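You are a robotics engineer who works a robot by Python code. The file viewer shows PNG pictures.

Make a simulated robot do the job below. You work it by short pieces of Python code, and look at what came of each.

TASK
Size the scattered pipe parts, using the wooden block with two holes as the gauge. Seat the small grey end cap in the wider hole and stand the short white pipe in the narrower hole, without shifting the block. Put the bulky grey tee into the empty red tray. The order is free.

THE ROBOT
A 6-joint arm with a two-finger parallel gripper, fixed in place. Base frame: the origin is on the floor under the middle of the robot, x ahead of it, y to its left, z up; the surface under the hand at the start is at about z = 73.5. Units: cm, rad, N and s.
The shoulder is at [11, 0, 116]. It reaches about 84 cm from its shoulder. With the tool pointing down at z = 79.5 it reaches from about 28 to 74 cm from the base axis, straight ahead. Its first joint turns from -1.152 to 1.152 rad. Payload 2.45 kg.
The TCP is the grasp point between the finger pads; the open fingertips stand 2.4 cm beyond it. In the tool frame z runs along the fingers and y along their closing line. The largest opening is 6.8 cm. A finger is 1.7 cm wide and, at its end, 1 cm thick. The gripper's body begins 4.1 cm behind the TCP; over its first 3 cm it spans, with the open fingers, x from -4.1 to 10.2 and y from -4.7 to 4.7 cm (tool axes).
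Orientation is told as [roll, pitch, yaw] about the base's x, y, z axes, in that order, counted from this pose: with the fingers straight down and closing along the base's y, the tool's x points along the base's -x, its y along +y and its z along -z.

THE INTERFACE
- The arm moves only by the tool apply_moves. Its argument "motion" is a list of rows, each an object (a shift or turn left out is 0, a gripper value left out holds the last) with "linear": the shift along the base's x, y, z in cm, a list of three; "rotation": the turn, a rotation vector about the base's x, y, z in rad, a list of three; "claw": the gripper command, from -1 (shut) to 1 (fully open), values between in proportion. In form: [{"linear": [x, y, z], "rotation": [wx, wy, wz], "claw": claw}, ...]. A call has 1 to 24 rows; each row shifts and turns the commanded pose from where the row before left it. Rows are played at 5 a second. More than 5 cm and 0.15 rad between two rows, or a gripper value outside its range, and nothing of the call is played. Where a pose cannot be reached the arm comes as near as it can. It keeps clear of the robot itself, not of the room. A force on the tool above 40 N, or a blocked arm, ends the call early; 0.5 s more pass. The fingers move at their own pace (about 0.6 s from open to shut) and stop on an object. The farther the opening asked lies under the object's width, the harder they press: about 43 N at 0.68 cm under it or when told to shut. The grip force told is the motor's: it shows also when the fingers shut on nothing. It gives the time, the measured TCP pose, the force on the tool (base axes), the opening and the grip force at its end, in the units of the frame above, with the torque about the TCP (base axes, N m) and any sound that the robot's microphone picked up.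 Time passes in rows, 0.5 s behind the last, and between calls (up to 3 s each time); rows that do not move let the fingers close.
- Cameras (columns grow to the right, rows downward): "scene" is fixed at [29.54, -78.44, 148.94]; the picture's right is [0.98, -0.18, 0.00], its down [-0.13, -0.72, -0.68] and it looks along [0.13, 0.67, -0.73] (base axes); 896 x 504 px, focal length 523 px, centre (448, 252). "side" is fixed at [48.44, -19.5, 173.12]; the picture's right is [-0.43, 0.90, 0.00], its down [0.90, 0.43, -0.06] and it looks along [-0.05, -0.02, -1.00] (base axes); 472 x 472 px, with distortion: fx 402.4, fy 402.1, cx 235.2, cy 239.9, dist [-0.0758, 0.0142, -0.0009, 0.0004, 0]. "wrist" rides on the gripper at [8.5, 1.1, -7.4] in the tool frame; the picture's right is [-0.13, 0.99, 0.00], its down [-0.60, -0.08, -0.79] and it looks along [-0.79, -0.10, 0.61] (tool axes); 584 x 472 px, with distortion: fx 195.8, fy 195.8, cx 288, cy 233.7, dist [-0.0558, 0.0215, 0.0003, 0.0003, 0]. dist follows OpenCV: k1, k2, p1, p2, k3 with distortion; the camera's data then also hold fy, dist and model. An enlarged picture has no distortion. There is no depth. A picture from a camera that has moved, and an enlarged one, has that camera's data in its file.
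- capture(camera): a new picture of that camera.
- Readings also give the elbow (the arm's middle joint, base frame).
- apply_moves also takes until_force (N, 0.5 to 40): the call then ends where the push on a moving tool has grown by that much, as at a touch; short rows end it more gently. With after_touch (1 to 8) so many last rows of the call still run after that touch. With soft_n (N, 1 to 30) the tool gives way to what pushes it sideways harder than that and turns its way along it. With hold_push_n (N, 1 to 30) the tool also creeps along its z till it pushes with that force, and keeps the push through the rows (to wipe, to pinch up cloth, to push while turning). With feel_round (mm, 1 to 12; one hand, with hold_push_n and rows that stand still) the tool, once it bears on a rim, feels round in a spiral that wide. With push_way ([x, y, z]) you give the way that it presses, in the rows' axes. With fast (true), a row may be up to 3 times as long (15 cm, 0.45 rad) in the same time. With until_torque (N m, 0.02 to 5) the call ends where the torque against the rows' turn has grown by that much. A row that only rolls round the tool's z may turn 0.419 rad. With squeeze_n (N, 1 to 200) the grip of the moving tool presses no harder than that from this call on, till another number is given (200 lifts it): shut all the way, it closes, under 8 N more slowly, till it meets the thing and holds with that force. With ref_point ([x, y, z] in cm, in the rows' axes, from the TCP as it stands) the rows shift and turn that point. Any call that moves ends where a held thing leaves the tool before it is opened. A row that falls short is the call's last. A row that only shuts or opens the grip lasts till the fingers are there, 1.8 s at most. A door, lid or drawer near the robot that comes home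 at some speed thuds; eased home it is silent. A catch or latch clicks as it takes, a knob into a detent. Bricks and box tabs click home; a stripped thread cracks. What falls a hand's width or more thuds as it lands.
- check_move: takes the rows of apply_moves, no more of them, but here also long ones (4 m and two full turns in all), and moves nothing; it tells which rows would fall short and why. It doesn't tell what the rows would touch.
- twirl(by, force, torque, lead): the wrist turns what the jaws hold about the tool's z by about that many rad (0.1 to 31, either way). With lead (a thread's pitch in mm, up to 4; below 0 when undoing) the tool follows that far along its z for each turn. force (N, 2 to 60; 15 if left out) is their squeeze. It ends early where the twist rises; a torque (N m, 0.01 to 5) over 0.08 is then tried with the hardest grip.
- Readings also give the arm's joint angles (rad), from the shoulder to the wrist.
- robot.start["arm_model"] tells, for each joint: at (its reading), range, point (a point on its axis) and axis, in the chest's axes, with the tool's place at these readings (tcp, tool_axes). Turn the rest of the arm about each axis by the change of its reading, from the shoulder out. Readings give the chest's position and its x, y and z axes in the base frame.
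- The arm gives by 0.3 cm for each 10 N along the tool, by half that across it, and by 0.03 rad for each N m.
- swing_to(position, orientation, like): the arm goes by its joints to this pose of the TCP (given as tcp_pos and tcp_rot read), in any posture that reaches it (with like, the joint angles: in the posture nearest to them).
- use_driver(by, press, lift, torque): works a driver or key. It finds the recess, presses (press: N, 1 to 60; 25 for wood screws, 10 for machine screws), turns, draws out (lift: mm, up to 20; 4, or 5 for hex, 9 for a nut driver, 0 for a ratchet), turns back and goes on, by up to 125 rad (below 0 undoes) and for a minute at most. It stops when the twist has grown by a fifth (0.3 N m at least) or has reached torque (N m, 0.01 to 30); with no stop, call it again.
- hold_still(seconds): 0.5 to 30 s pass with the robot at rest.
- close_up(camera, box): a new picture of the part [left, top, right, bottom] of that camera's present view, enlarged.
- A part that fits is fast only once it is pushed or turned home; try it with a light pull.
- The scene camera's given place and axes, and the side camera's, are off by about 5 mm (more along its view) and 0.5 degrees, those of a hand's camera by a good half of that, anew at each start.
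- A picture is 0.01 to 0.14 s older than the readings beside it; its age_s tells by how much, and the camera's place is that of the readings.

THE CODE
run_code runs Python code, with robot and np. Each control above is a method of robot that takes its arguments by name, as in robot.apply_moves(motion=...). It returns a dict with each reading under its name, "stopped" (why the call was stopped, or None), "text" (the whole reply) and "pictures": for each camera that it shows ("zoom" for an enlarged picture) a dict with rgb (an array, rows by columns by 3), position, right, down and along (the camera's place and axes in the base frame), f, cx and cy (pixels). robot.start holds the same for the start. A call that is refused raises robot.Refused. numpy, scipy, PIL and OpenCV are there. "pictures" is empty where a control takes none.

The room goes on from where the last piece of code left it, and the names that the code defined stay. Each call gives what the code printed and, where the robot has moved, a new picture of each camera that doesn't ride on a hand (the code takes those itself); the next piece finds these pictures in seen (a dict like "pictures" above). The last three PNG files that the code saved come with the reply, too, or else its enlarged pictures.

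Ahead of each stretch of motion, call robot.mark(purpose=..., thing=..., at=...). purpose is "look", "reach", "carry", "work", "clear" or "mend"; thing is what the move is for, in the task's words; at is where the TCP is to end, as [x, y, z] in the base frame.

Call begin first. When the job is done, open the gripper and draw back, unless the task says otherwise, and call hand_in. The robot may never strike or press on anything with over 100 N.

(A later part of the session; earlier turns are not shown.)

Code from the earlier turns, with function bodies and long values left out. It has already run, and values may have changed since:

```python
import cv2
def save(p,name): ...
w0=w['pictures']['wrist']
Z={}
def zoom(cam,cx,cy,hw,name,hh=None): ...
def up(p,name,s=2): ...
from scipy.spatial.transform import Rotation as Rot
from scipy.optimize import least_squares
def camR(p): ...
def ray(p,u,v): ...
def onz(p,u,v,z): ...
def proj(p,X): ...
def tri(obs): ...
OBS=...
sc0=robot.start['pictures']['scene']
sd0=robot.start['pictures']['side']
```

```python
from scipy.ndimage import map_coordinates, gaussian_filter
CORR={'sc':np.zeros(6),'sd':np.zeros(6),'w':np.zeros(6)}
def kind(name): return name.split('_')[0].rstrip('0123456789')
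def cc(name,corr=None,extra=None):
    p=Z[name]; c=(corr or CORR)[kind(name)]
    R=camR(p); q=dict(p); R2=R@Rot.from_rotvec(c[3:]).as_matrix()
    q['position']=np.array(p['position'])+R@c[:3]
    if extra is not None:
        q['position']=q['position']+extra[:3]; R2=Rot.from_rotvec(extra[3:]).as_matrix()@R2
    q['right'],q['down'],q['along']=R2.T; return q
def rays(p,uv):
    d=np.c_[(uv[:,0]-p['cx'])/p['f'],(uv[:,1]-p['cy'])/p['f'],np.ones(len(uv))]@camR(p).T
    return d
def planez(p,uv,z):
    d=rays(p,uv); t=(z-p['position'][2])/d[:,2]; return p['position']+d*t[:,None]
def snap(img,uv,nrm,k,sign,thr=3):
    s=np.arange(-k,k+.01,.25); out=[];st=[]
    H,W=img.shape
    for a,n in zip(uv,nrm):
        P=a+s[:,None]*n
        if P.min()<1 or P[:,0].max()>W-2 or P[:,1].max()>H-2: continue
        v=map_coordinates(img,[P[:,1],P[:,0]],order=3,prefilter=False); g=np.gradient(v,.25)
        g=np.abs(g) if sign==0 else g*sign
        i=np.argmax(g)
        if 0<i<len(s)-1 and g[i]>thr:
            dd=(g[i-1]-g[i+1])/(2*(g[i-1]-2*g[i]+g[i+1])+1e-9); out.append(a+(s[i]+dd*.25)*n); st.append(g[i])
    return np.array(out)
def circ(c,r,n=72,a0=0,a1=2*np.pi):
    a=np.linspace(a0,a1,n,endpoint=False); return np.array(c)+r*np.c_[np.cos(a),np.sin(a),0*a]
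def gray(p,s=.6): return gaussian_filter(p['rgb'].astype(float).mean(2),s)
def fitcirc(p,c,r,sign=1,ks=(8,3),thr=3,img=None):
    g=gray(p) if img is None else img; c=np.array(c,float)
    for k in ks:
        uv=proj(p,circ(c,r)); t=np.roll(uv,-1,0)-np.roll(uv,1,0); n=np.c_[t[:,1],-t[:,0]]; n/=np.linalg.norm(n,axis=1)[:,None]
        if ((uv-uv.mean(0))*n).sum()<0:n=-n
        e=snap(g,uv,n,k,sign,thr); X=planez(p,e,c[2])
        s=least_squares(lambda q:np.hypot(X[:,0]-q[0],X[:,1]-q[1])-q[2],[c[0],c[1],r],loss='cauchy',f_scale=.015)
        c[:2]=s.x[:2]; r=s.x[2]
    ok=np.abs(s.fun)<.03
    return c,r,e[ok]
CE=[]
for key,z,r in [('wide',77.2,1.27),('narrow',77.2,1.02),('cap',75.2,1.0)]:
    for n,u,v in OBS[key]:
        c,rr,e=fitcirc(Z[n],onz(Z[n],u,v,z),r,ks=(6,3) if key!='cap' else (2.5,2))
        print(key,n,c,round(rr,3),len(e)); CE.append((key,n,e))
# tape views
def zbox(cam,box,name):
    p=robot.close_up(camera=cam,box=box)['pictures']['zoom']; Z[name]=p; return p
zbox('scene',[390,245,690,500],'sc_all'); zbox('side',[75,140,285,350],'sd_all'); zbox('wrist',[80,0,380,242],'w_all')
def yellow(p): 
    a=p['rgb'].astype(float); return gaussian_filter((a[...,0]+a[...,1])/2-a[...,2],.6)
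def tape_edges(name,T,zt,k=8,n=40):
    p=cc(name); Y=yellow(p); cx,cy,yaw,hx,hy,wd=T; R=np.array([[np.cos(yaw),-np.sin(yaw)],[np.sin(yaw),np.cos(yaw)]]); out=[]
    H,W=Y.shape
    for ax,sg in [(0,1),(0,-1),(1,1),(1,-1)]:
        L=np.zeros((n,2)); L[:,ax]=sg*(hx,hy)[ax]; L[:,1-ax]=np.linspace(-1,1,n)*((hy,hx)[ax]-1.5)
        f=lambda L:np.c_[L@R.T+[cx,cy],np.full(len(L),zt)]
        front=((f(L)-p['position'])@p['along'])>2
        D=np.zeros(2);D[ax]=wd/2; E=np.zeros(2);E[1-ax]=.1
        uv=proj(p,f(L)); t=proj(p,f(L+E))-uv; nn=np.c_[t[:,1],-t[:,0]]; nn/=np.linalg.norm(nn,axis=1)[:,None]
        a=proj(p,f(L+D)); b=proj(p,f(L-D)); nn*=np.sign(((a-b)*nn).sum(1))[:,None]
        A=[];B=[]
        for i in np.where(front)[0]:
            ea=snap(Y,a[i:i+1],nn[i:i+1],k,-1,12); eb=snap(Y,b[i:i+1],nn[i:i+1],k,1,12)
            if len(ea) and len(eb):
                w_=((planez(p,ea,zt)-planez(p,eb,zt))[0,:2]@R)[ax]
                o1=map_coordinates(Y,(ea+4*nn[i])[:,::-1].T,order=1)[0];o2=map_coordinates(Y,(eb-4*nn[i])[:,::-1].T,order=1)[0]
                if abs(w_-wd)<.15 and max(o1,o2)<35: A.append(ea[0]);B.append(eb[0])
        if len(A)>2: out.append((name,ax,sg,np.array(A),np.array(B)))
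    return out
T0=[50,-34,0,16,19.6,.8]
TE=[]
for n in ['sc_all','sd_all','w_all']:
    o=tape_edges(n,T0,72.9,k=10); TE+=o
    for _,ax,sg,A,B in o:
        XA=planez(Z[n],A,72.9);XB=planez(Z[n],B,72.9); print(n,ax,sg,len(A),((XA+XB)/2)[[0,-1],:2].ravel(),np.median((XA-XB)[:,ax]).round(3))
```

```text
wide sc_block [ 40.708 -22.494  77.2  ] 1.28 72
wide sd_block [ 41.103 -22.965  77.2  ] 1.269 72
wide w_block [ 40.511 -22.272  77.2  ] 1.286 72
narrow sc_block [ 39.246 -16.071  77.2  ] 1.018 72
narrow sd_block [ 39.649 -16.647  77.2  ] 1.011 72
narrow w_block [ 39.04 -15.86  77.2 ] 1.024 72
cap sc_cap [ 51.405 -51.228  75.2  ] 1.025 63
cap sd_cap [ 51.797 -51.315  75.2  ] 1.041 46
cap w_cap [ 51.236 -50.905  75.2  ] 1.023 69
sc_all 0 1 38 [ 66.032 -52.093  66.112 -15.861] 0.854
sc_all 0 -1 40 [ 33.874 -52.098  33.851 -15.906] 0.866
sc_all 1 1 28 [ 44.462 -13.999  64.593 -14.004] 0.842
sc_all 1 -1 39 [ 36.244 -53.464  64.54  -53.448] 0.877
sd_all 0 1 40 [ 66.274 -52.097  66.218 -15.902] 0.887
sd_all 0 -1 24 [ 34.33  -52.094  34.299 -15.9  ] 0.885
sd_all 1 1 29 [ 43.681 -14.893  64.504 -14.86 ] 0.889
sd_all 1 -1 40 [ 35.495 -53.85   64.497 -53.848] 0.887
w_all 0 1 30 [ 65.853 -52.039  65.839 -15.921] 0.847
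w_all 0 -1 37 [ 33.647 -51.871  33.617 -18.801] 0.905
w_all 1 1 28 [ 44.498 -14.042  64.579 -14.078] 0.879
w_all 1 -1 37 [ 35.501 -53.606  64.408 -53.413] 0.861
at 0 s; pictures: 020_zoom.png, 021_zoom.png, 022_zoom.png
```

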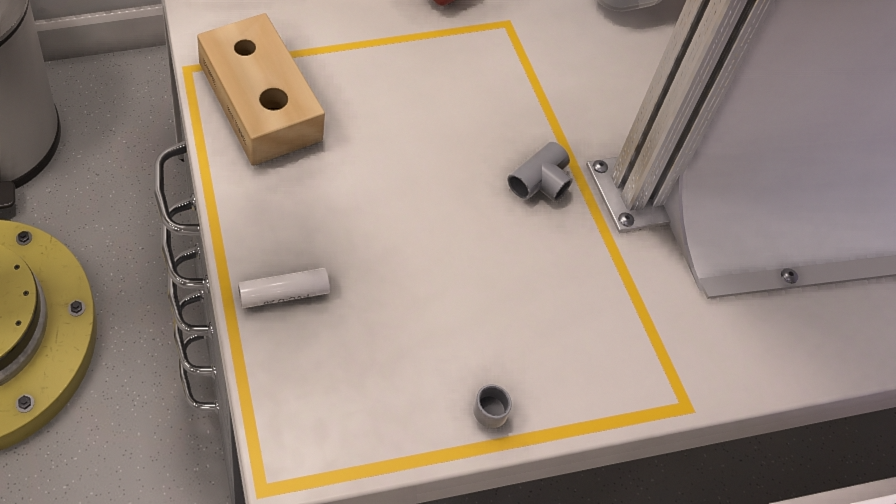

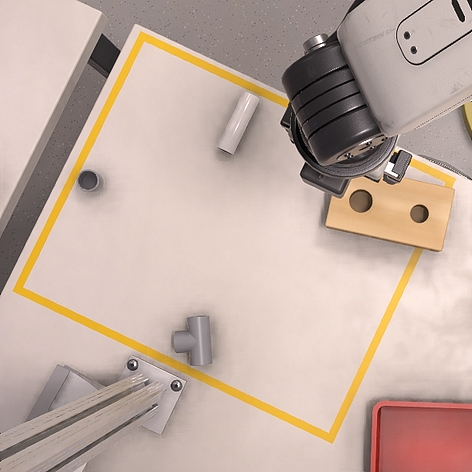

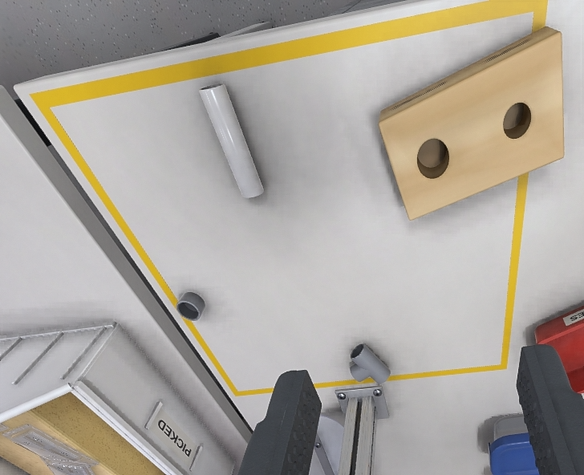

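```python
R0=np.diag([-1.,1,-1])
def toolR(rpy): return Rot.from_euler('xyz',rpy).as_matrix()@R0
def pose(r): return np.array(r['tcp_pos'],float),toolR(r['tcp_rot'])
print(robot.start['tcp_pos'],robot.start['tcp_rot'])
POSE={'w':pose(robot.start)}
FING=[((324,223),1,-1),((358,300),-1,-1),((822,169),1,1),((808,256),-1,1)]
SYM=[((198,713),(948,680)),((356,706),(767,688))]
P={'sc':np.zeros(6),'sd':np.zeros(6),'w':np.zeros(6),'T':np.array([50,-34,0,16.1,19.7,.87]),'zt':np.array([72.9]),'zb':np.array([77.2]),
 'wide':np.array([40.7,-22.5,1.28]),'narrow':np.array([39.3,-16.1,1.02]),'cap':np.array([51.4,-51.2,1.02]),'zc':np.array([75.2]),
 'fing':np.array([.85,3.395,2.4]),'sym':np.array([1.5,-5,3.,1.6])}
PTS=['scr1','scr2']
for k in PTS: P[k]=tri(OBS[k])[0]
EXTRA=[]
def pack(P): return np.concatenate([P[k] for k in P])
def unpack(x):
    o={};i=0
    for k in P: o[k]=x[i:i+len(P[k])]; i+=len(P[k])
    return o
def C(name,Q=None):
    Q=Q or P; return cc(name,Q,Q.get('e_'+name.split('_')[0]))
def h2(uv): return (np.array(uv,float)+.5)/2-.5
def resid(x,split=False):
    Q=unpack(x); r={}
    r['prior']=np.concatenate([Q['sc']/[.4,.4,.7,.007,.007,.007],Q['sd']/[.4,.4,.7,.007,.007,.007],Q['w']/[.25,.25,.35,.004,.004,.004]]+[Q[k]/[.03,.03,.03,.0012,.0012,.0012] for k in Q if k.startswith('e_')])
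    cache={}
    def G(n):
        if n not in cache: cache[n]=C(n,Q)
        return cache[n]
    for key,n,e in CE:
        p=G(n); z=Q['zc'][0] if key=='cap' else Q['zb'][0]; X=planez(p,e,z); c=Q[key]
        d=np.linalg.norm(X.mean(0)-p['position'])
        r[key+n]=(np.hypot(X[:,0]-c[0],X[:,1]-c[1])-c[2])/(max(d/p['f'],.015)*np.sqrt(len(e))*.2)
    cx,cy,yaw,hx,hy,wd=Q['T']; R=np.array([[np.cos(yaw),-np.sin(yaw)],[np.sin(yaw),np.cos(yaw)]])
    for n,ax,sg,A,B in TE:
        p=G(n); X=(planez(p,A,Q['zt'][0])+planez(p,B,Q['zt'][0]))/2; L=(X[:,:2]-[cx,cy])@R
        d=np.linalg.norm(X-p['position'],axis=1)
        r[f'{n}{ax}{sg}']=(L[:,ax]-sg*(hx,hy)[ax])/(d/p['f']*np.sqrt(len(A))*.2)
    for k in PTS:
        r[k]=np.concatenate([proj(G(n),Q[k])[0]-[u,v] for n,u,v in OBS[k]])/1.
    p=cc('w_fing',Q); t,Rt=POSE['w']; f=Q['fing']; s=Q['sym']
    r['fing']=np.concatenate([proj(p,t+Rt@[sx*f[0],sy*f[1],f[2]])[0]-h2(uv) for uv,sx,sy in FING]+[(f-[.83,3.395,2.38])/[.05,.03,.05]])
    r['sym']=np.concatenate([proj(p,t+Rt@[s[0],sy*s[2+i],s[1]])[0]-h2(SYM[i][j]) for i in (0,1) for j,sy in enumerate((-1,1))])/.7
    for i,fn in enumerate(EXTRA): r[f'x{i}']=np.atleast_1d(fn(Q,G))
    return r if split else np.concatenate(list(r.values()))
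P['e_w']=np.zeros(6)
def solve(verbose=True):
    global P,CORR,SD
    s=least_squares(resid,pack(P),loss='soft_l1',x_scale='jac'); P=unpack(s.x); CORR=P
    SD=unpack(np.sqrt(np.diag(np.linalg.pinv(s.jac.T@s.jac))))
    if verbose:
        for k in P: print(k,P[k],'+-',SD[k])
        print({k:round(float(np.sqrt((v**2).sum())),1) for k,v in resid(s.x,True).items()})
solve()
for k,o in OBS.items(): print(k,*tri([(C(n),u,v) for n,u,v in o]))
```

```text
[39.82, -24.48, 106.55] [0.001, 0.0, 0.0]
code9:50: RuntimeWarning: invalid value encountered in sqrt
  SD=unpack(np.sqrt(np.diag(np.linalg.pinv(s.jac.T@s.jac))))
sc [ 0.084 -0.526  0.384 -0.007  0.003 -0.001] +- [0.209 0.235 0.626 0.002 0.002 0.002]
sd [-0.101  0.141 -0.568  0.001  0.004  0.001] +- [0.277 0.279 0.612 0.003 0.003 0.003]
w [-0.425 -0.117  0.42  -0.009  0.001  0.002] +- [0.036 0.058 0.126 0.003 0.003 0.002]
T [ 50.17  -34.083   0.     15.989  19.49  264.795] +- [0.221 0.13  0.003 0.162 0.196   nan]
zt [73.253] +- [0.433]
zb [77.242] +- [0.394]
wide [ 40.997 -22.709   1.273] +- [0.144 0.065 0.013]
narrow [ 39.541 -16.357   1.013] +- [0.137 0.101 0.011]
cap [ 51.71  -51.211   1.028] +- [0.237 0.284 0.011]
zc [75.187] +- [0.413]
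fing [0.769 3.406 2.378] +- [0.02  0.032 0.05 ]
sym [ 1.828 -4.868  2.838  1.558] +- [0.17  0.108 0.081 0.045]
scr1 [ 68.168 -32.583  74.086] +- [0.387 0.142 0.428]
scr2 [ 68.171 -37.998  74.101] +- [0.387 0.181 0.428]
e_w [-0.002 -0.001 -0.002  0.    -0.     0.   ] +- [0.03  0.03  0.03  0.001 0.001 0.001]
{'prior': 3.8, 'widesc_block': 0.9, 'widesd_block': 0.6, 'widew_block': 0.5, 'narrowsc_block': 0.9, 'narrowsd_block': 0.6, 'narroww_block': 0.7, 'capsc_cap': 1.9, 'capsd_cap': 2.5, 'capw_cap': 1.3, 'sc_all01': 0.4, 'sc_all0-1': 0.4, 'sc_all11': 0.7, 'sc_all1-1': 0.5, 'sd_all01': 1.1, 'sd_all0-1': 0.4, 'sd_all11': 0.6, 'sd_all1-1': 1.7, 'w_all01': 1.3, 'w_all0-1': 0.2, 'w_all11': 0.3, 'w_all1-1': 1.3, 'scr1': 0.3, 'scr2': 0.5, 'fing': 1.5, 'sym': 0.5}
wide [ 40.998 -22.698  77.201] [0.025 0.007 0.02 ]
narrow [ 39.545 -16.339  77.2  ] [0.017 0.007 0.015]
cap [ 51.721 -51.224  75.196] [0.007 0.015 0.013]
scr1 [ 68.168 -32.583  74.09 ] [0.006 0.005 0.006]
scr2 [ 68.167 -37.996  74.107] [0.009 0.014 0.008]
pipeA [ 35.169 -39.069  74.158] [0.02  0.049 0.036]
pipeB [ 42.177 -39.085  74.145] [0.038 0.047 0.023]
teeA [ 60.165 -33.644  74.432] [0.034 0.034 0.022]
teeB [ 64.773 -31.034  74.379] [0.013 0.007 0.007]
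teeC [ 63.76  -34.676  74.482] [0.024 0.021 0.028]
bc1 [ 35.474 -13.981  77.156] [0.045 0.052 0.036]
bc2 [ 42.201 -12.42   77.252] [0.052 0.07  0.03 ]
bc3 [ 45.088 -25.038  77.307] [0.014 0.019 0.006]
bc4 [ 38.343 -26.56   77.286] [0.012 0.012]
bb4 [ 38.4   -26.504  73.083] [0.053 0.053]
at 0 s; pictures: none, as the robot has not moved
```

```python
P['T'][5]=.87
EXTRA.append(lambda Q,G:[(Q['T'][5]-.87)/.01])
solve(False)
def depth(name,key,pts):
    p=C(name); pts=np.array(pts,float)
    s=least_squares(lambda z:np.linalg.norm(planez(p,pts,z[0])[:,:2]-P[key][:2],axis=1)-P[key][2],[75]); return P['zb'][0]-s.x[0],s.fun
print('wide',depth('w_block','wide',h2([(380,683),(340,669),(430,661)])), depth('sc_block','wide',[(483,314)]))
print('narrow',depth('w_block','narrow',h2([(748,499),(790,478),(820,420)])))
p=C('w_cap'); print('cap outer',np.linalg.norm(planez(p,h2([(492,475),(640,527),(535,439),(598,563)]),P['zc'][0])[:,:2]-P['cap'][:2],axis=1))
p=C('sc_cap'); print('cap outer',np.linalg.norm(planez(p,np.array([(404,232),(509,249),(450,189),(462,293.)]),P['zc'][0])[:,:2]-P['cap'][:2],axis=1))
for z in [73,73.2,73.4]: print(z,np.linalg.norm(planez(C('sc_cap'),np.array([(448,322.),(410,305)]),z)[:,:2]-P['cap'][:2],axis=1),np.linalg.norm(planez(C('w_cap'),h2([(575,382),(640,411)]),z)[:,:2]-P['cap'][:2],axis=1))
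for uv in [(463,690),(615,678)]: print('post',onz(C('w_tee'),*h2(uv),73.7))
for uv in [(388,648),(238,575)]: print('post',onz(C('sd_tee'),*h2(uv),73.7))
zoom('side',271,343,42,'sd_tray'); up(Z['sd_tray'],'a.png')
up(zbox('side',[0,260,200,460],'sd_post'),'b.png')
save(zbox('scene',[560,0,896,400],'sc_post'),'c.png')
```

```text
wide (np.float64(2.687790681977887), array([-0.018, -0.004,  0.023])) (np.float64(2.8779135145686467), array([0.]))
narrow (np.float64(2.8263337365871735), array([ 0.001,  0.001, -0.002]))
cap outer [1.259 1.225 1.217 1.29 ]
cap outer [1.21  1.274 1.264 1.254]
73 [1.098 1.084] [1.097 0.985]
73.2 [1.174 1.166] [1.2   1.144]
73.4 [1.252 1.248] [1.315 1.305]
post [ 68.705 -37.119  73.7  ]
post [ 68.792 -33.515  73.7  ]
post [ 68.725 -33.578  73.7  ]
post [ 68.698 -37.042  73.7  ]
sd_tray (472, 472, 3) {'f': 2211.7, 'cx': 36.6, 'cy': -337.0}
at 0 s; pictures: a.png, b.png, c.png
```

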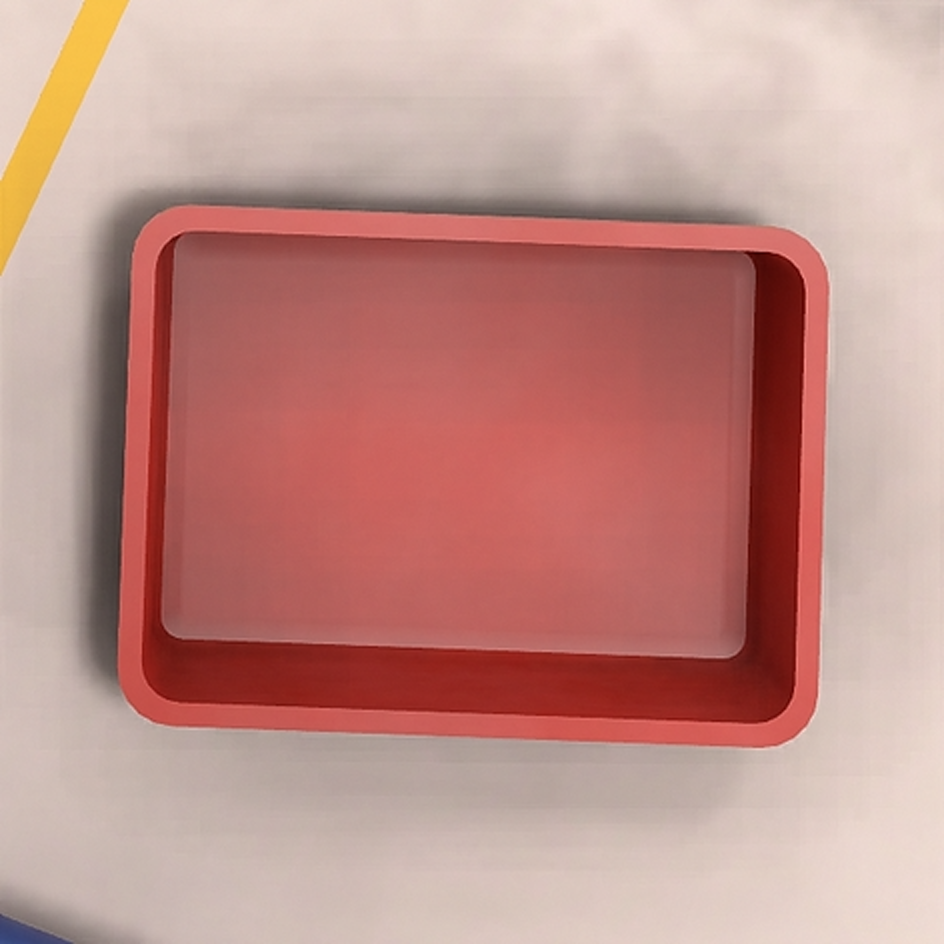

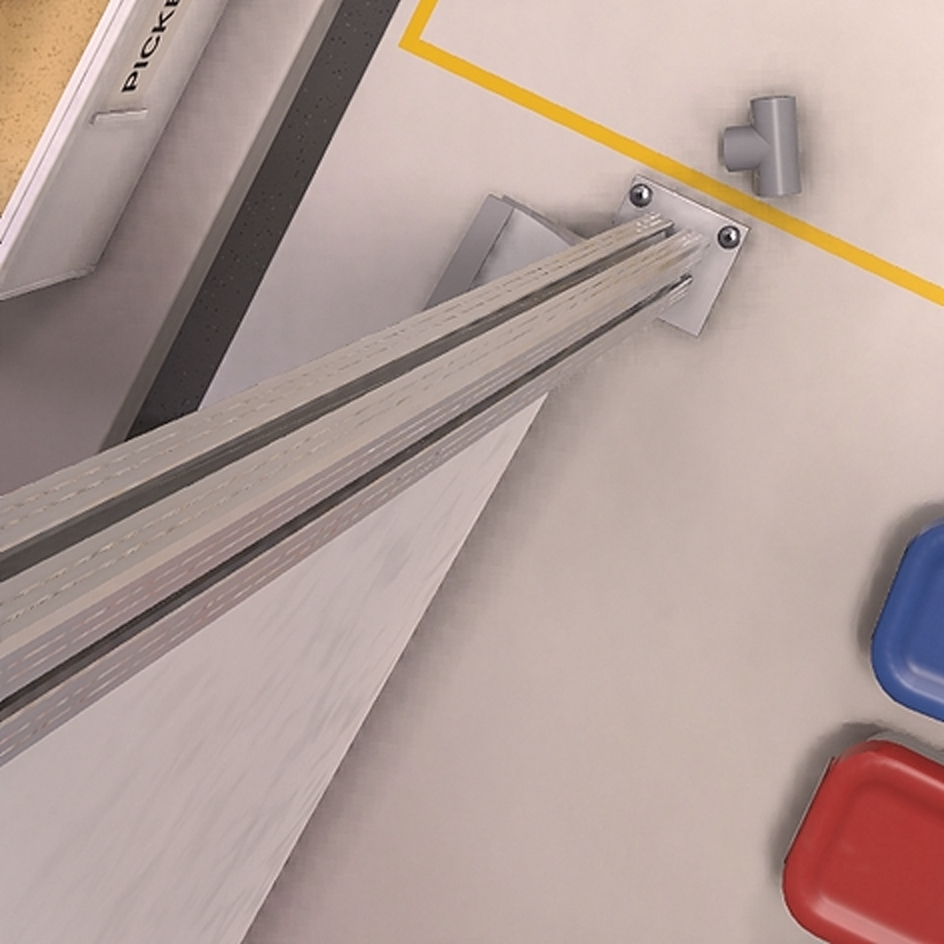

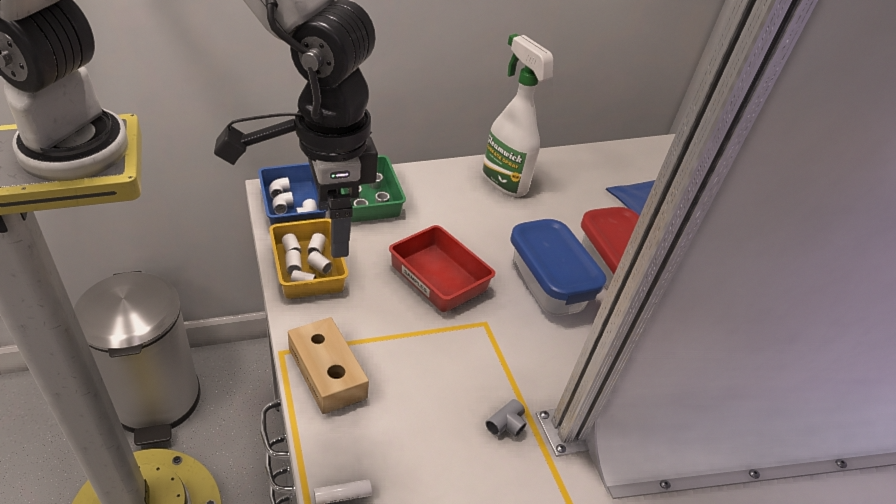

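```python
from scipy.interpolate import CubicSpline, PchipInterpolator
from scipy.spatial.transform import Slerp
cmd=list(pose(robot.start)); last=robot.start; claw_now=1.
def claw(w): return float(np.clip(2*w/6.8-1,-1,1))
def plan(wps,v=4.0,w=.125,open_to=None,open_at=(0,.6),nmin=2,start=None):
    s0=start or cmd
    Ps=np.array([s0[0]]+[np.array(p,float) for p,_ in wps]); Rs=[s0[1]]
    for _,R in wps: Rs.append(Rs[-1] if R is None else R)
    Rs=Rot.from_matrix(np.array(Rs))
    d=[max(np.linalg.norm(Ps[i+1]-Ps[i])/v,(Rs[i+1]*Rs[i].inv()).magnitude()/w,1e-3) for i in range(len(Ps)-1)]
    s=np.r_[0,np.cumsum(d)]; fp=PchipInterpolator(s,Ps); fr=Slerp(s,Rs)
    ss=np.linspace(0,s[-1],600); pp=fp(ss); rr=fr(ss)
    c=np.r_[0,np.cumsum(np.maximum(np.linalg.norm(np.diff(pp,axis=0),axis=1)/v,(rr[1:]*rr[:-1].inv()).magnitude()/w)+1e-9)]
    n=nmin
    while True:
        k=np.arange(n); wt=np.minimum(1,np.minimum(k+1,n-k)/2.6)
        if wt.sum()>=c[-1]: break
        n+=1
    si=np.clip(np.interp(np.r_[0,np.cumsum(wt)]/wt.sum()*c[-1],c,ss),0,s[-1]); p=fp(si); r=fr(si); rows=[]
    for i in range(n):
        row={'linear':(p[i+1]-p[i]).tolist(),'rotation':(r[i+1]*r[i].inv()).as_rotvec().tolist()}
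        if open_to is not None and i>=open_at[0]*n: row['claw']=claw(open_to)
        rows.append(row)
    return rows,[Ps[-1],Rs[-1].as_matrix()]
def brief(r): print({k:r[k] for k in ['t','stopped','tcp_pos','tcp_rot','force','ft_torque','gripper_width','gripper_force','joint angles']})
def run(rows,end=None,**kw):
    global cmd,last
    assert len(rows)<=24,len(rows)
    r=robot.apply_moves(motion=rows,**kw); last=r
    if r['stopped']: cmd=list(pose(r))
    elif end is not None: cmd=end
    print(r['text']); return r
def go(wps,kw={},**k):
    rows,end=plan(wps,**k); return run(rows,end,**kw)
def chk(poses):
    rows=[];a=cmd
    for p,R in poses:
        rows.append({'linear':(np.array(p)-a[0]).tolist(),'rotation':Rot.from_matrix(R@a[1].T).as_rotvec().tolist()}); a=[np.array(p),R]
    print(robot.check_move(motion=rows)['text'])
tr=planez(C('sd_tray'),h2([(176,232),(756,250),(745,659),(160,638)]),73.5); print(tr,tr.mean(0))
Rt=toolR([0,-.26,.515])
chk([([58.6,-34.5,82],Rt),([60,-33.8,76.2],Rt),([58,-32,84],Rt),([59.6,-5,83],Rt),([59.6,-5,76.4],Rt),([59,-5,84],Rt),([51.7,-51.2,82],toolR([0,0,0])),([51.7,-51.2,76.6],toolR([0,0,0])),([41,-22.7,84],toolR([0,0,0])),([41,-22.7,79.8],toolR([0,0,0])),([42,-39,82],toolR([0,.785,0])),([42,-39,75.8],toolR([0,.785,0])),([42,-39,85],toolR([0,.785,0])),([38,-16.3,86],toolR([0,-.785,0])),([38,-16.3,81],toolR([0,-.785,0]))])
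```

```text
[[ 60.503 -10.974  73.5  ]
 [ 55.33    0.965  73.5  ]
 [ 63.635   4.513  73.5  ]
 [ 68.765  -7.491  73.5  ]] [62.058 -3.247 73.5  ]
would fall short: row 7, 8, 14, 15 (row 7: the arm is stretched; short by 1.6 cm and 0.017 rad; another posture of the arm reaches the last pose)
at 0 s; pictures: scene, side
```

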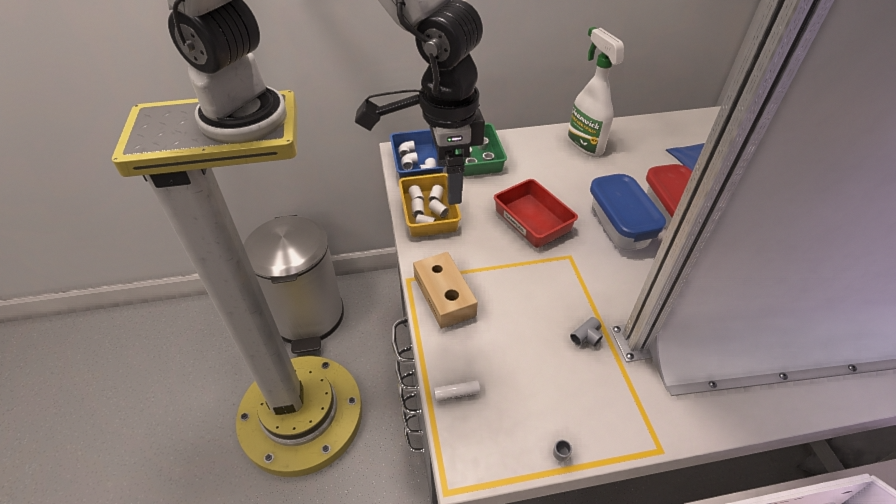

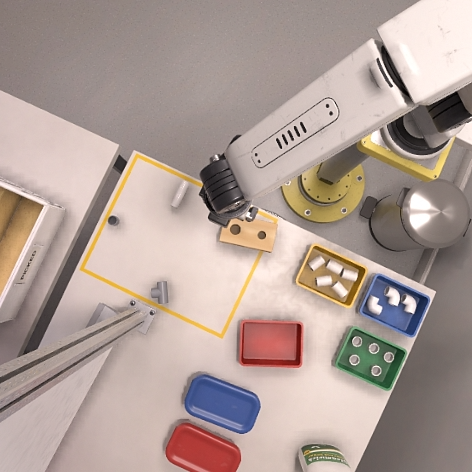

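```python
AM=robot.start['arm_model']; CH=np.array([11.,0,116.])
q0=np.array(AM['at']); RG=np.array(AM['range']); JP=np.array(AM['point']); JA=np.array(AM['axis']); ACT=[0,1,3,4,5,6]
def fk(q,pts=False):
    R=np.eye(3);t=np.zeros(3);J=[]
    for i in range(7):
        J.append(R@JP[i]+t+CH)
        if i==2: continue
        Ri=Rot.from_rotvec(JA[i]/np.linalg.norm(JA[i])*(q[i]-q0[i])).as_matrix()
        t=t+R@(JP[i]-Ri@JP[i]); R=R@Ri
    o=(R@AM['tcp']+t+CH,R@np.array(AM['tool_axes']).T)
    return o+(np.array(J),) if pts else o
def ik(p,R,qs=None):
    qs=q0 if qs is None else np.array(qs)
    def full(x): q=np.zeros(7);q[ACT]=x;return q
    def f(x):
        a,b=fk(full(x)); return np.r_[a-p,20*Rot.from_matrix(b@R.T).as_rotvec()]
    s=least_squares(f,qs[ACT],method='lm'); q=full(s.x)
    m=np.minimum(q-RG[:,0],RG[:,1]-q)[ACT]
    return q,round(float(np.linalg.norm(s.fun)),2),round(float(m.min()),2)
print('cap')
for yaw in [-.9,-.5,0]:
  for t in [.2,.3,.4,.5]:
    R=toolR([0,-t,yaw]); print(yaw,t,*ik(np.array([51.7,-51.2,74.5])-2.4*R[:,2],R,[.9,1.5,0,.6,0,.6,0]))
print('pipe grasp')
for t in [.7,.8,.9,1.0,1.1]:
    R=toolR([0,t,0]); print(t,*ik(np.array([40,-39.1,74.2])-2.4*R[:,2],R,[.8,1.3,0,1.,0.5,1.2,-.7]))
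print('pipe insert')
for yaw in [0,-.5,-1,.5,1,1.57,-1.57]:
  for t in [.5,.6,.7,.8]:
    R=toolR([0,-t,yaw]); print(yaw,t,*ik(np.array([39.5,-16.3,84])-2.4*R[:,2],R,[.5,.6,0,2.2,0,-.3,-.5-yaw]))
```

```text
cap
-0.9 0.2 [ 0.899  1.633  0.     0.536 -0.     0.772  0.001] 0.0 0.22
-0.9 0.3 [ 0.899  1.539  0.     0.751 -0.001  0.552  0.001] 0.0 0.22
-0.9 0.4 [ 0.899  1.485  0.     0.895 -0.001  0.362  0.002] 0.0 0.22
-0.9 0.5 [ 0.899  1.453  0.     1.002 -0.002  0.187  0.003] 0.0 0.22
-0.5 0.2 [ 0.924  1.661  0.     0.479  0.112  0.822 -0.493] 0.0 0.19
-0.5 0.3 [ 0.938  1.564  0.     0.698  0.218  0.618 -0.599] 0.0 0.18
-0.5 0.4 [ 0.951  1.511  0.     0.837  0.392  0.461 -0.775] 0.0 0.17
-0.5 0.5 [ 0.965  1.481  0.     0.939  0.694  0.343 -1.08 ] 0.0 0.15
0 0.2 [ 0.948  1.815  0.     0.173  0.188  1.033 -1.035] 0.32 0.14
0 0.3 [ 0.974  1.701  0.     0.414  0.323  0.88  -1.163] 0.0 0.14
0 0.4 [ 1.     1.642  0.     0.557  0.485  0.778 -1.321] 0.0 0.12
0 0.5 [ 1.025  1.617  0.     0.64   0.666  0.725 -1.498] 0.0 0.09
pipe grasp
0.7 [ 0.75   1.592  0.     0.789 -0.468  1.339 -0.504] 0.0 0.37
0.8 [ 0.733  1.699  0.     0.607 -0.502  1.499 -0.521] 0.0 0.38
0.9 [ 0.718  1.939  0.     0.173 -0.552  1.757 -0.611] 0.0 0.14
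1.0 [ 0.703  1.952  0.     0.173 -0.601  1.797 -0.607] 1.17 0.14
1.1 [ 0.69   1.967  0.     0.173 -0.65   1.837 -0.607] 2.32 0.14
pipe insert
0 0.5 [ 0.713  0.797  0.     2.42  -0.632 -0.559 -0.093] 0.0 0.15
0 0.6 [ 0.76   0.841  0.     2.438 -0.644 -0.705 -0.146] 0.0 0.13
0 0.7 [ 0.809  0.895  0.     2.446 -0.671 -0.847 -0.192] 0.0 0.12
0 0.8 [ 0.858  0.956  0.     2.443 -0.71  -0.984 -0.234] 0.0 0.12
-0.5 0.5 [ 0.528  0.799  0.     2.469 -0.023 -0.627 -0.006] 0.0 0.1
-0.5 0.6 [ 0.53   0.849  0.     2.497 -0.023 -0.805 -0.009] 0.0 0.07
-0.5 0.7 [ 0.532  0.912  0.     2.515 -0.025 -0.985 -0.011] 0.0 0.05
-0.5 0.8 [ 0.535  0.986  0.     2.52  -0.027 -1.165 -0.014] 0.0 0.05
-1 0.5 [ 0.338  0.797  0.     2.427  0.58  -0.567  0.094] 0.0 0.14
-1 0.6 [ 0.293  0.842  0.     2.446  0.592 -0.717  0.145] 0.0 0.12
-1 0.7 [ 0.246  0.897  0.     2.455  0.619 -0.863  0.189] 0.0 0.11
-1 0.8 [ 0.199  0.959  0.     2.454  0.657 -1.004  0.231] 0.0 0.11
0.5 0.5 [ 0.807  0.807  0.     2.298 -1.372 -0.492  0.074] 0.0 0.27
0.5 0.6 [ 0.864  0.844  0.     2.293 -1.37  -0.599  0.007] 0.0 0.25
0.5 0.7 [ 0.92   0.888  0.     2.281 -1.387 -0.705 -0.043] 0.0 0.2
0.5 0.8 [ 0.972  0.938  0.     2.262 -1.416 -0.807 -0.08 ] 0.0 0.15
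1 0.5 [ 0.808  0.838  0.     2.144 -2.065 -0.558  0.296] 0.0 0.31
1 0.6 [ 0.857  0.876  0.     2.114 -2.052 -0.657  0.24 ] 0.0 0.26
1 0.7 [ 0.901  0.919  0.     2.079 -2.05  -0.757  0.198] 0.0 0.22
1 0.8 [ 0.941  0.967  0.     2.04  -5.196  0.856  3.308] 0.0 -2.33
1.57 0.5 [ 0.738  0.885  0.     1.978  0.572  0.715 -2.826] 0.0 0.18
1.57 0.6 [ 0.77   0.93   0.     1.921  0.584  0.826 -2.858] 0.0 0.14
1.57 0.7 [ 0.798  0.979  0.     1.861  0.593  0.935 -2.881] 0.0 0.12
1.57 0.8 [ 0.823  1.032  0.     1.799  0.6    1.044 -2.899] 0.0 0.1
-1.57 0.5 [ 0.23   0.809  0.     2.289  1.42  -0.492 -0.09 ] 0.0 0.28
-1.57 0.6 [ 0.172  0.845  0.     2.283  1.417 -0.598 -0.023] 0.0 0.28
-1.57 0.7 [ 0.117  0.889  0.     2.27   1.433 -0.702  0.026] 0.0 0.3
-1.57 0.8 [ 0.066  0.938  0.     2.249  1.46  -0.804  0.063] 0.0 0.32
at 0 s; pictures: none, as the robot has not moved
```

```python
print('cap insert')
for yaw in [-1.6,-.9,-.65,-.3,0,.4]:
  for z in [86,78]:
    R=toolR([0,-.2,yaw]); print(yaw,z,*ik(np.array([41,-22.7,z])-2.4*R[:,2],R,[.65,.7,0,2,0,.3,-.65-yaw]))
print('pipe grasp fwd')
for t in [.5,.6,.7,.8]:
    R=toolR([0,-t,0]); print(t,*ik(np.array([37,-39.1,74.2])-2.4*R[:,2],R,[1.,1.,0,1.7,1.3,.6,-2.2]))
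print('pipe insert back')
for t in [.8,.9,1.,1.1]:
    R=toolR([0,t,0]); print(t,*ik(np.array([39.5,-16.3,81])-2.4*R[:,2],R,[.5,.9,0,1.7,-.3,1.3,-.3]))
print('tee',*ik([60,-33.8,76.2],Rt,[.6,1.3,0,1,.3,.6,-1.3]),*ik([59.6,-5,76.4],Rt,[.1,1.,0,1.5,.3,.6,-1.]))
Rc=toolR([0,-.2,-.9])
chk([([51.4,-50.8,82],Rc),([51.4,-50.8,76.7],Rc),([51.4,-50.8,83],Rc),([40.7,-22.3,84],Rc),([40.7,-22.3,79.8],Rc)])
def jpath(qa,qb,n=16): return [fk(qa+(qb-qa)*s) for s in np.linspace(0,1,n+1)[1:]]
def orth(R): u,s,v=np.linalg.svd(R); return u@v
for yaw in [0,-.5,-1.]:
    Ra=toolR([0,.785,0]); Rb=toolR([0,-.785,yaw])
    qa=ik([42,-39,85],Ra,[.8,1.3,0,1.,-0.5,1.2,-.7])[0]; pb=np.array([39.5,-16.3,84])-2.4*Rb[:,2]; qb=ik(pb,Rb,[.5,.6,0,2.2,0,-.3,-.5-yaw])[0]
    print(yaw,qa,qb)
    chk([([42,-39,82],Ra),([42,-39,75.8],Ra),([42,-39,85],Ra)]+[(p,orth(R)) for p,R in jpath(qa,qb)]+[(pb-[0,0,5],Rb)])
```

```text
cap insert
-1.6 86 [ 0.556  0.723  0.     2.135 -0.767  0.25   1.786] 0.0 0.43
-1.6 78 [ 0.556  0.979  0.     2.024 -1.362  0.176  2.394] 0.0 0.54
-0.9 86 [ 0.618  0.704  0.     2.193 -0.811  0.076  1.086] 0.0 0.37
-0.9 78 [ 0.618  0.968  0.     2.08   0.51  -0.113 -0.231] 0.0 0.49
-0.65 86 [ 0.648  0.702  0.     2.198 -0.012  0.041  0.014] 0.0 0.37
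-0.65 78 [ 0.648  0.967  0.     2.085  0.004 -0.11  -0.002] 0.0 0.47
-0.3 86 [ 0.688  0.705  0.     2.189  0.884  0.097 -1.262] 0.0 0.38
-0.3 78 [ 0.688  0.969  0.     2.076 -0.705 -0.116  0.321] 0.0 0.43
0 86 [ 0.717  0.712  0.     2.168  0.876  0.171 -1.576] 0.0 0.4
0 78 [ 0.717  0.973  0.     2.055 -1.291 -0.136  0.581] 0.0 0.4
0.4 86 [ 0.744  0.727  0.     2.123  0.73   0.275 -1.848] 0.0 0.37
0.4 78 [ 0.744  0.981  0.     2.013  1.24   0.192 -2.371] 0.0 0.37
pipe grasp fwd
0.5 [ 1.174  1.218  0.     1.661  1.462  0.461 -2.575] 0.0 -0.06
0.6 [ 1.212  1.243  0.     1.662  1.57   0.557 -2.714] 0.0 -0.09
0.7 [ 1.248  1.274  0.     1.653  1.632  0.659 -2.807] 0.0 -0.13
0.8 [ 1.282  1.312  0.     1.636  1.667  0.763 -2.872] 0.0 -0.17
pipe insert back
0.8 [ 0.363  1.171  0.     1.583 -0.281  1.168 -0.146] 0.0 0.75
0.9 [ 0.353  1.232  0.     1.499 -0.286  1.29  -0.144] 0.0 0.72
1.0 [ 0.345  1.297  0.     1.413 -0.292  1.411 -0.144] 0.0 0.6
1.1 [ 0.338  1.364  0.     1.325 -0.3    1.531 -0.146] 0.0 0.48
tee [ 0.675  1.479  0.     0.896  0.378  0.704 -1.472] 0.0 0.44 [ 0.161  1.204  0.     1.583  0.827  0.22  -1.474] 0.0 0.96
every row is in reach
0 [ 0.731  1.381  0.     0.953 -0.495  1.462 -0.507] [ 0.851  0.947  0.     2.444 -0.704 -0.964 -0.228]
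every row is in reach
-0.5 [ 0.731  1.381  0.     0.953 -0.495  1.462 -0.507] [ 0.535  0.975  0.     2.52  -0.027 -1.138 -0.013]
every row is in reach
-1.0 [ 0.731  1.381  0.     0.953 -0.495  1.462 -0.507] [ 0.206  0.95   0.     2.455  0.651 -0.983  0.225]
every row is in reach
at 0 s; pictures: scene, side
```

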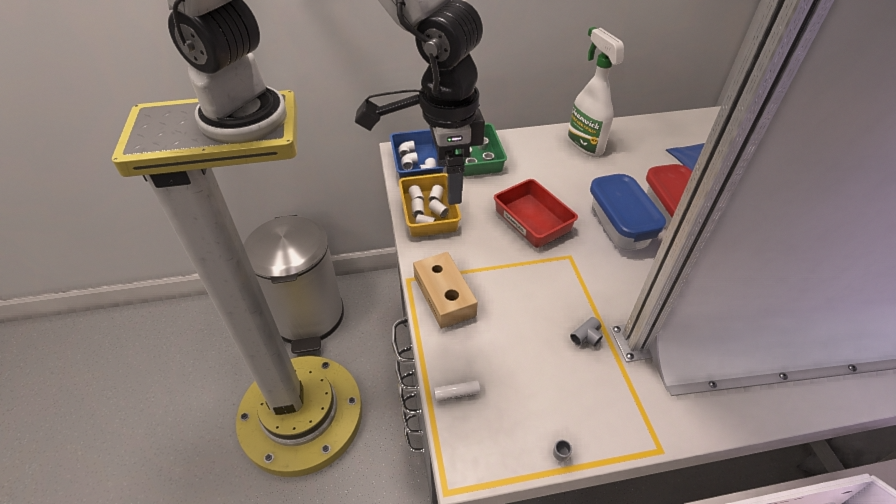

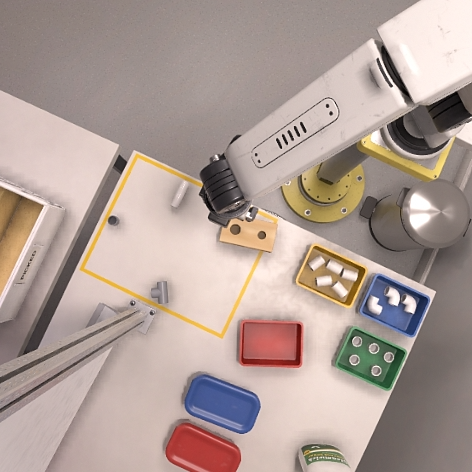

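```python
teeA=np.array([60.165,-33.644,74.45]); teeB=np.array([64.773,-31.034,74.45]); u=(teeB-teeA)/np.linalg.norm(teeB-teeA)
Rt=toolR([0,-.26,np.arctan2(u[1],u[0])])
g=teeA+u*0.2; tcp_tee=g-Rt[:,2]*1.8
pre=tcp_tee-Rt[:,2]*5
print(tcp_tee,pre)
robot.mark(purpose='reach',thing='bulky grey tee',at=tcp_tee.tolist())
r=go([(pre-Rt[:,2]*5+[-1.5,1,0],Rt),(pre,Rt)],open_to=4.4,open_at=(.4,1))
POSE['w1']=pose(r)
w1=robot.capture(camera='wrist')['pictures']['wrist']; up(w1,'a.png')
print({k:v for k,v in w1.items() if k!='rgb'}); print(cmd[0],Rot.from_matrix(cmd[1]@R0).as_euler('xyz'))
```

```text
[ 59.936 -33.773  76.19 ] [ 58.818 -34.407  81.021]
t: 2.6
tcp_pos: [58.92, -34.17, 80.85]
tcp_rot: [0.002, -0.262, 0.514]
force: [1.0, 0.1, -0.8]
ft_torque: [-0.01, 0.01, 0.0]
gripper_width: 4.38
gripper_force: 0.1
joint angles: [0.693, 1.326, 0.0, 1.058, 0.386, 0.7, -1.496]
elbow: [35.18, -19.93, 121.31]
joints allow a turn about the tool's z of: [4.363, -1.396]
chest position: [11.0, 0.06, 116.13]
chest axes: [[1.0, 0.0, 0.0], [0.0, 1.0, 0.0], [0.0, 0.0, 1.0]]
{'position': array([ 49.69, -38.14,  85.79]), 'right': array([-0.377,  0.926,  0.034]), 'down': array([0.369, 0.116, 0.922]), 'along': array([ 0.85 ,  0.36 , -0.385]), 'f': 195.8, 'cx': 288.0, 'cy': 233.7, 'fy': 195.8, 'dist': array([-0.056,  0.021,  0.   ,  0.   ,  0.   ]), 'model': 'radial', 'age_s': 0.026}
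[ 58.818 -34.407  81.021] [ 0.    -0.26   0.515]
at 3 s; pictures: scene, side, a.png
```

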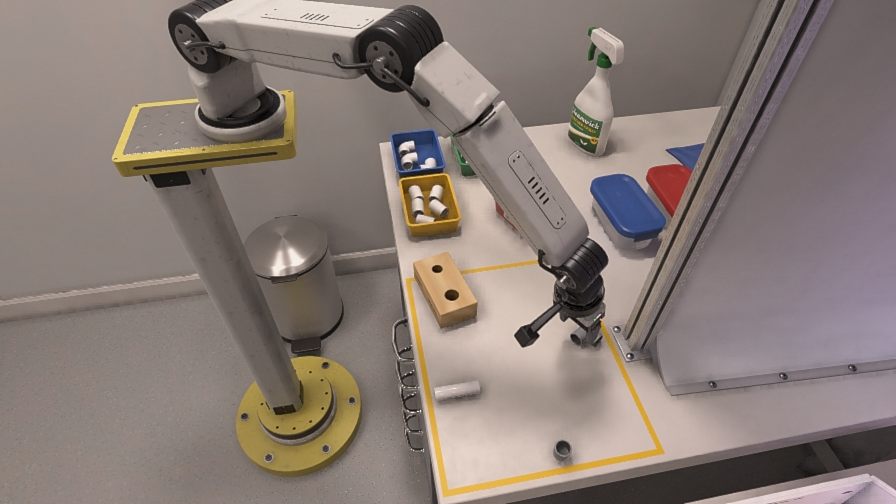

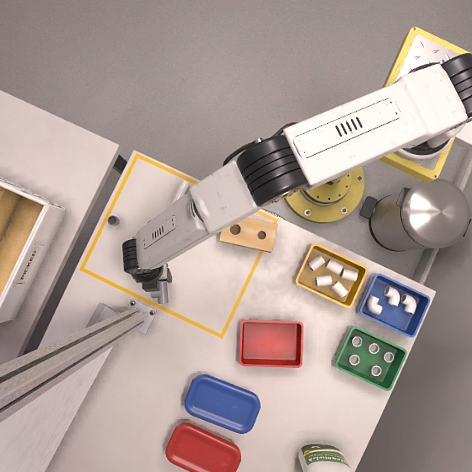

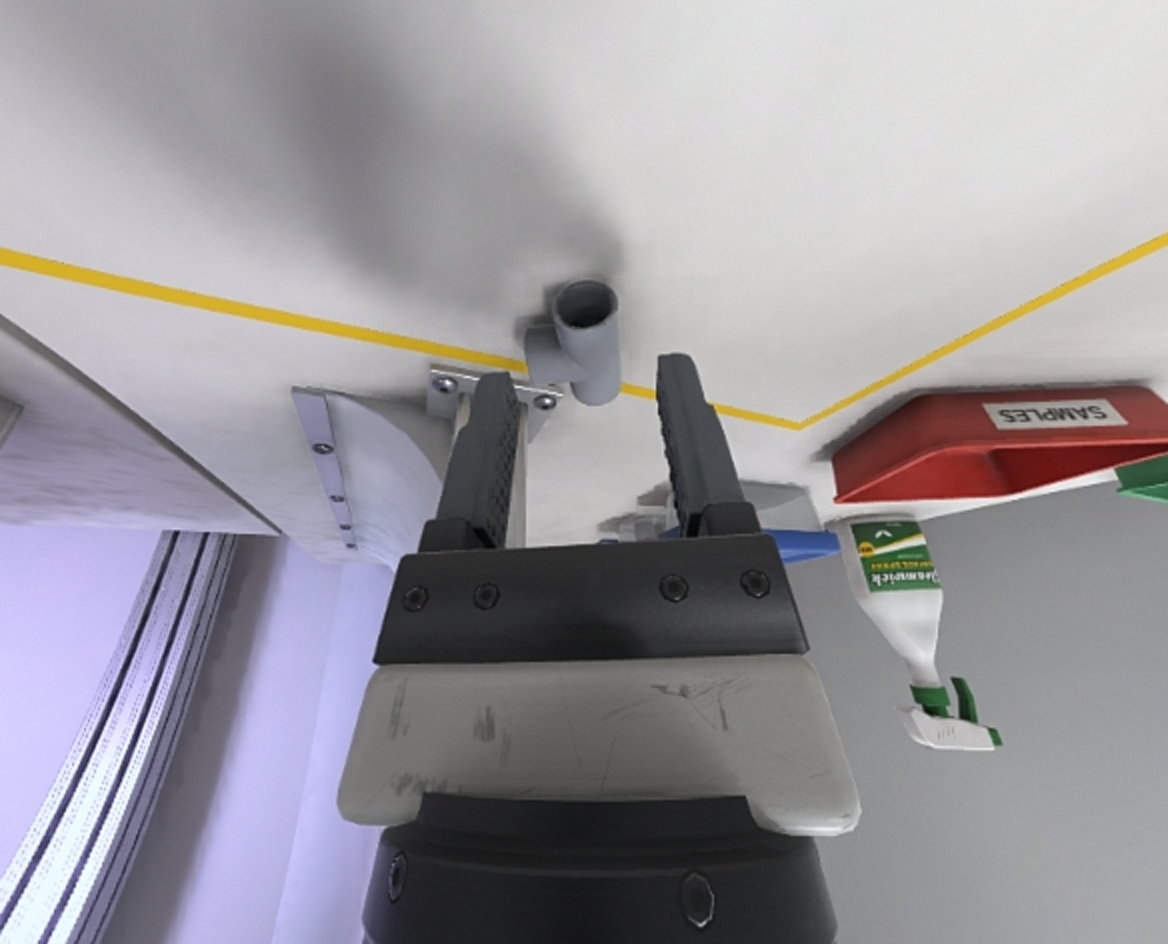

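```python
t0_,R0_=POSE['w']; MR=R0_.T@camR(w0); Mp=R0_.T@(w0['position']-t0_)
def tcp_of(p):
    R=camR(p)@MR.T; return np.array(p['position'])-R@Mp,R
def eul(R): return Rot.from_matrix(R@R0).as_euler('xyz')
p=zoom('wrist',272,175,66,'w1_tee'); up(p,'a.png'); t,R=tcp_of(p); print(t,eul(R),Mp)
zbox('wrist',[0,0,584,472],'w1_all')
up(zoom('side',155,285,39,'sd_h1'),'b.png')
save(zoom('scene',570,325,75,'sc_h1'),'c.png')
o=tape_edges('w1_all',P['T'],P['zt'][0],k=3); print([(a[1],a[2],len(a[3])) for a in o])
print(proj(C('w1_tee'),np.array([P['scr1'],P['scr2'],teeA]))*2+.5)
```

```text
w1_tee (475, 584, 3) {'f': 846.9, 'cx': 363.3, 'cy': 497.2}
[ 58.994 -34.331  80.766] [ 0.004 -0.262  0.511] [ 8.34   1.257 -7.429]
sd_h1 (472, 472, 3) {'f': 2398.2, 'cx': 717.9, 'cy': -35.8}
sc_h1 (504, 896, 3) {'f': 3126.6, 'cx': -280.7, 'cy': -184.1}
[(0, 1, 29), (1, 1, 19)]
[[585.667 728.607]
 [142.651 652.093]
 [754.043 278.579]]
at 3 s; pictures: a.png, b.png, c.png
```

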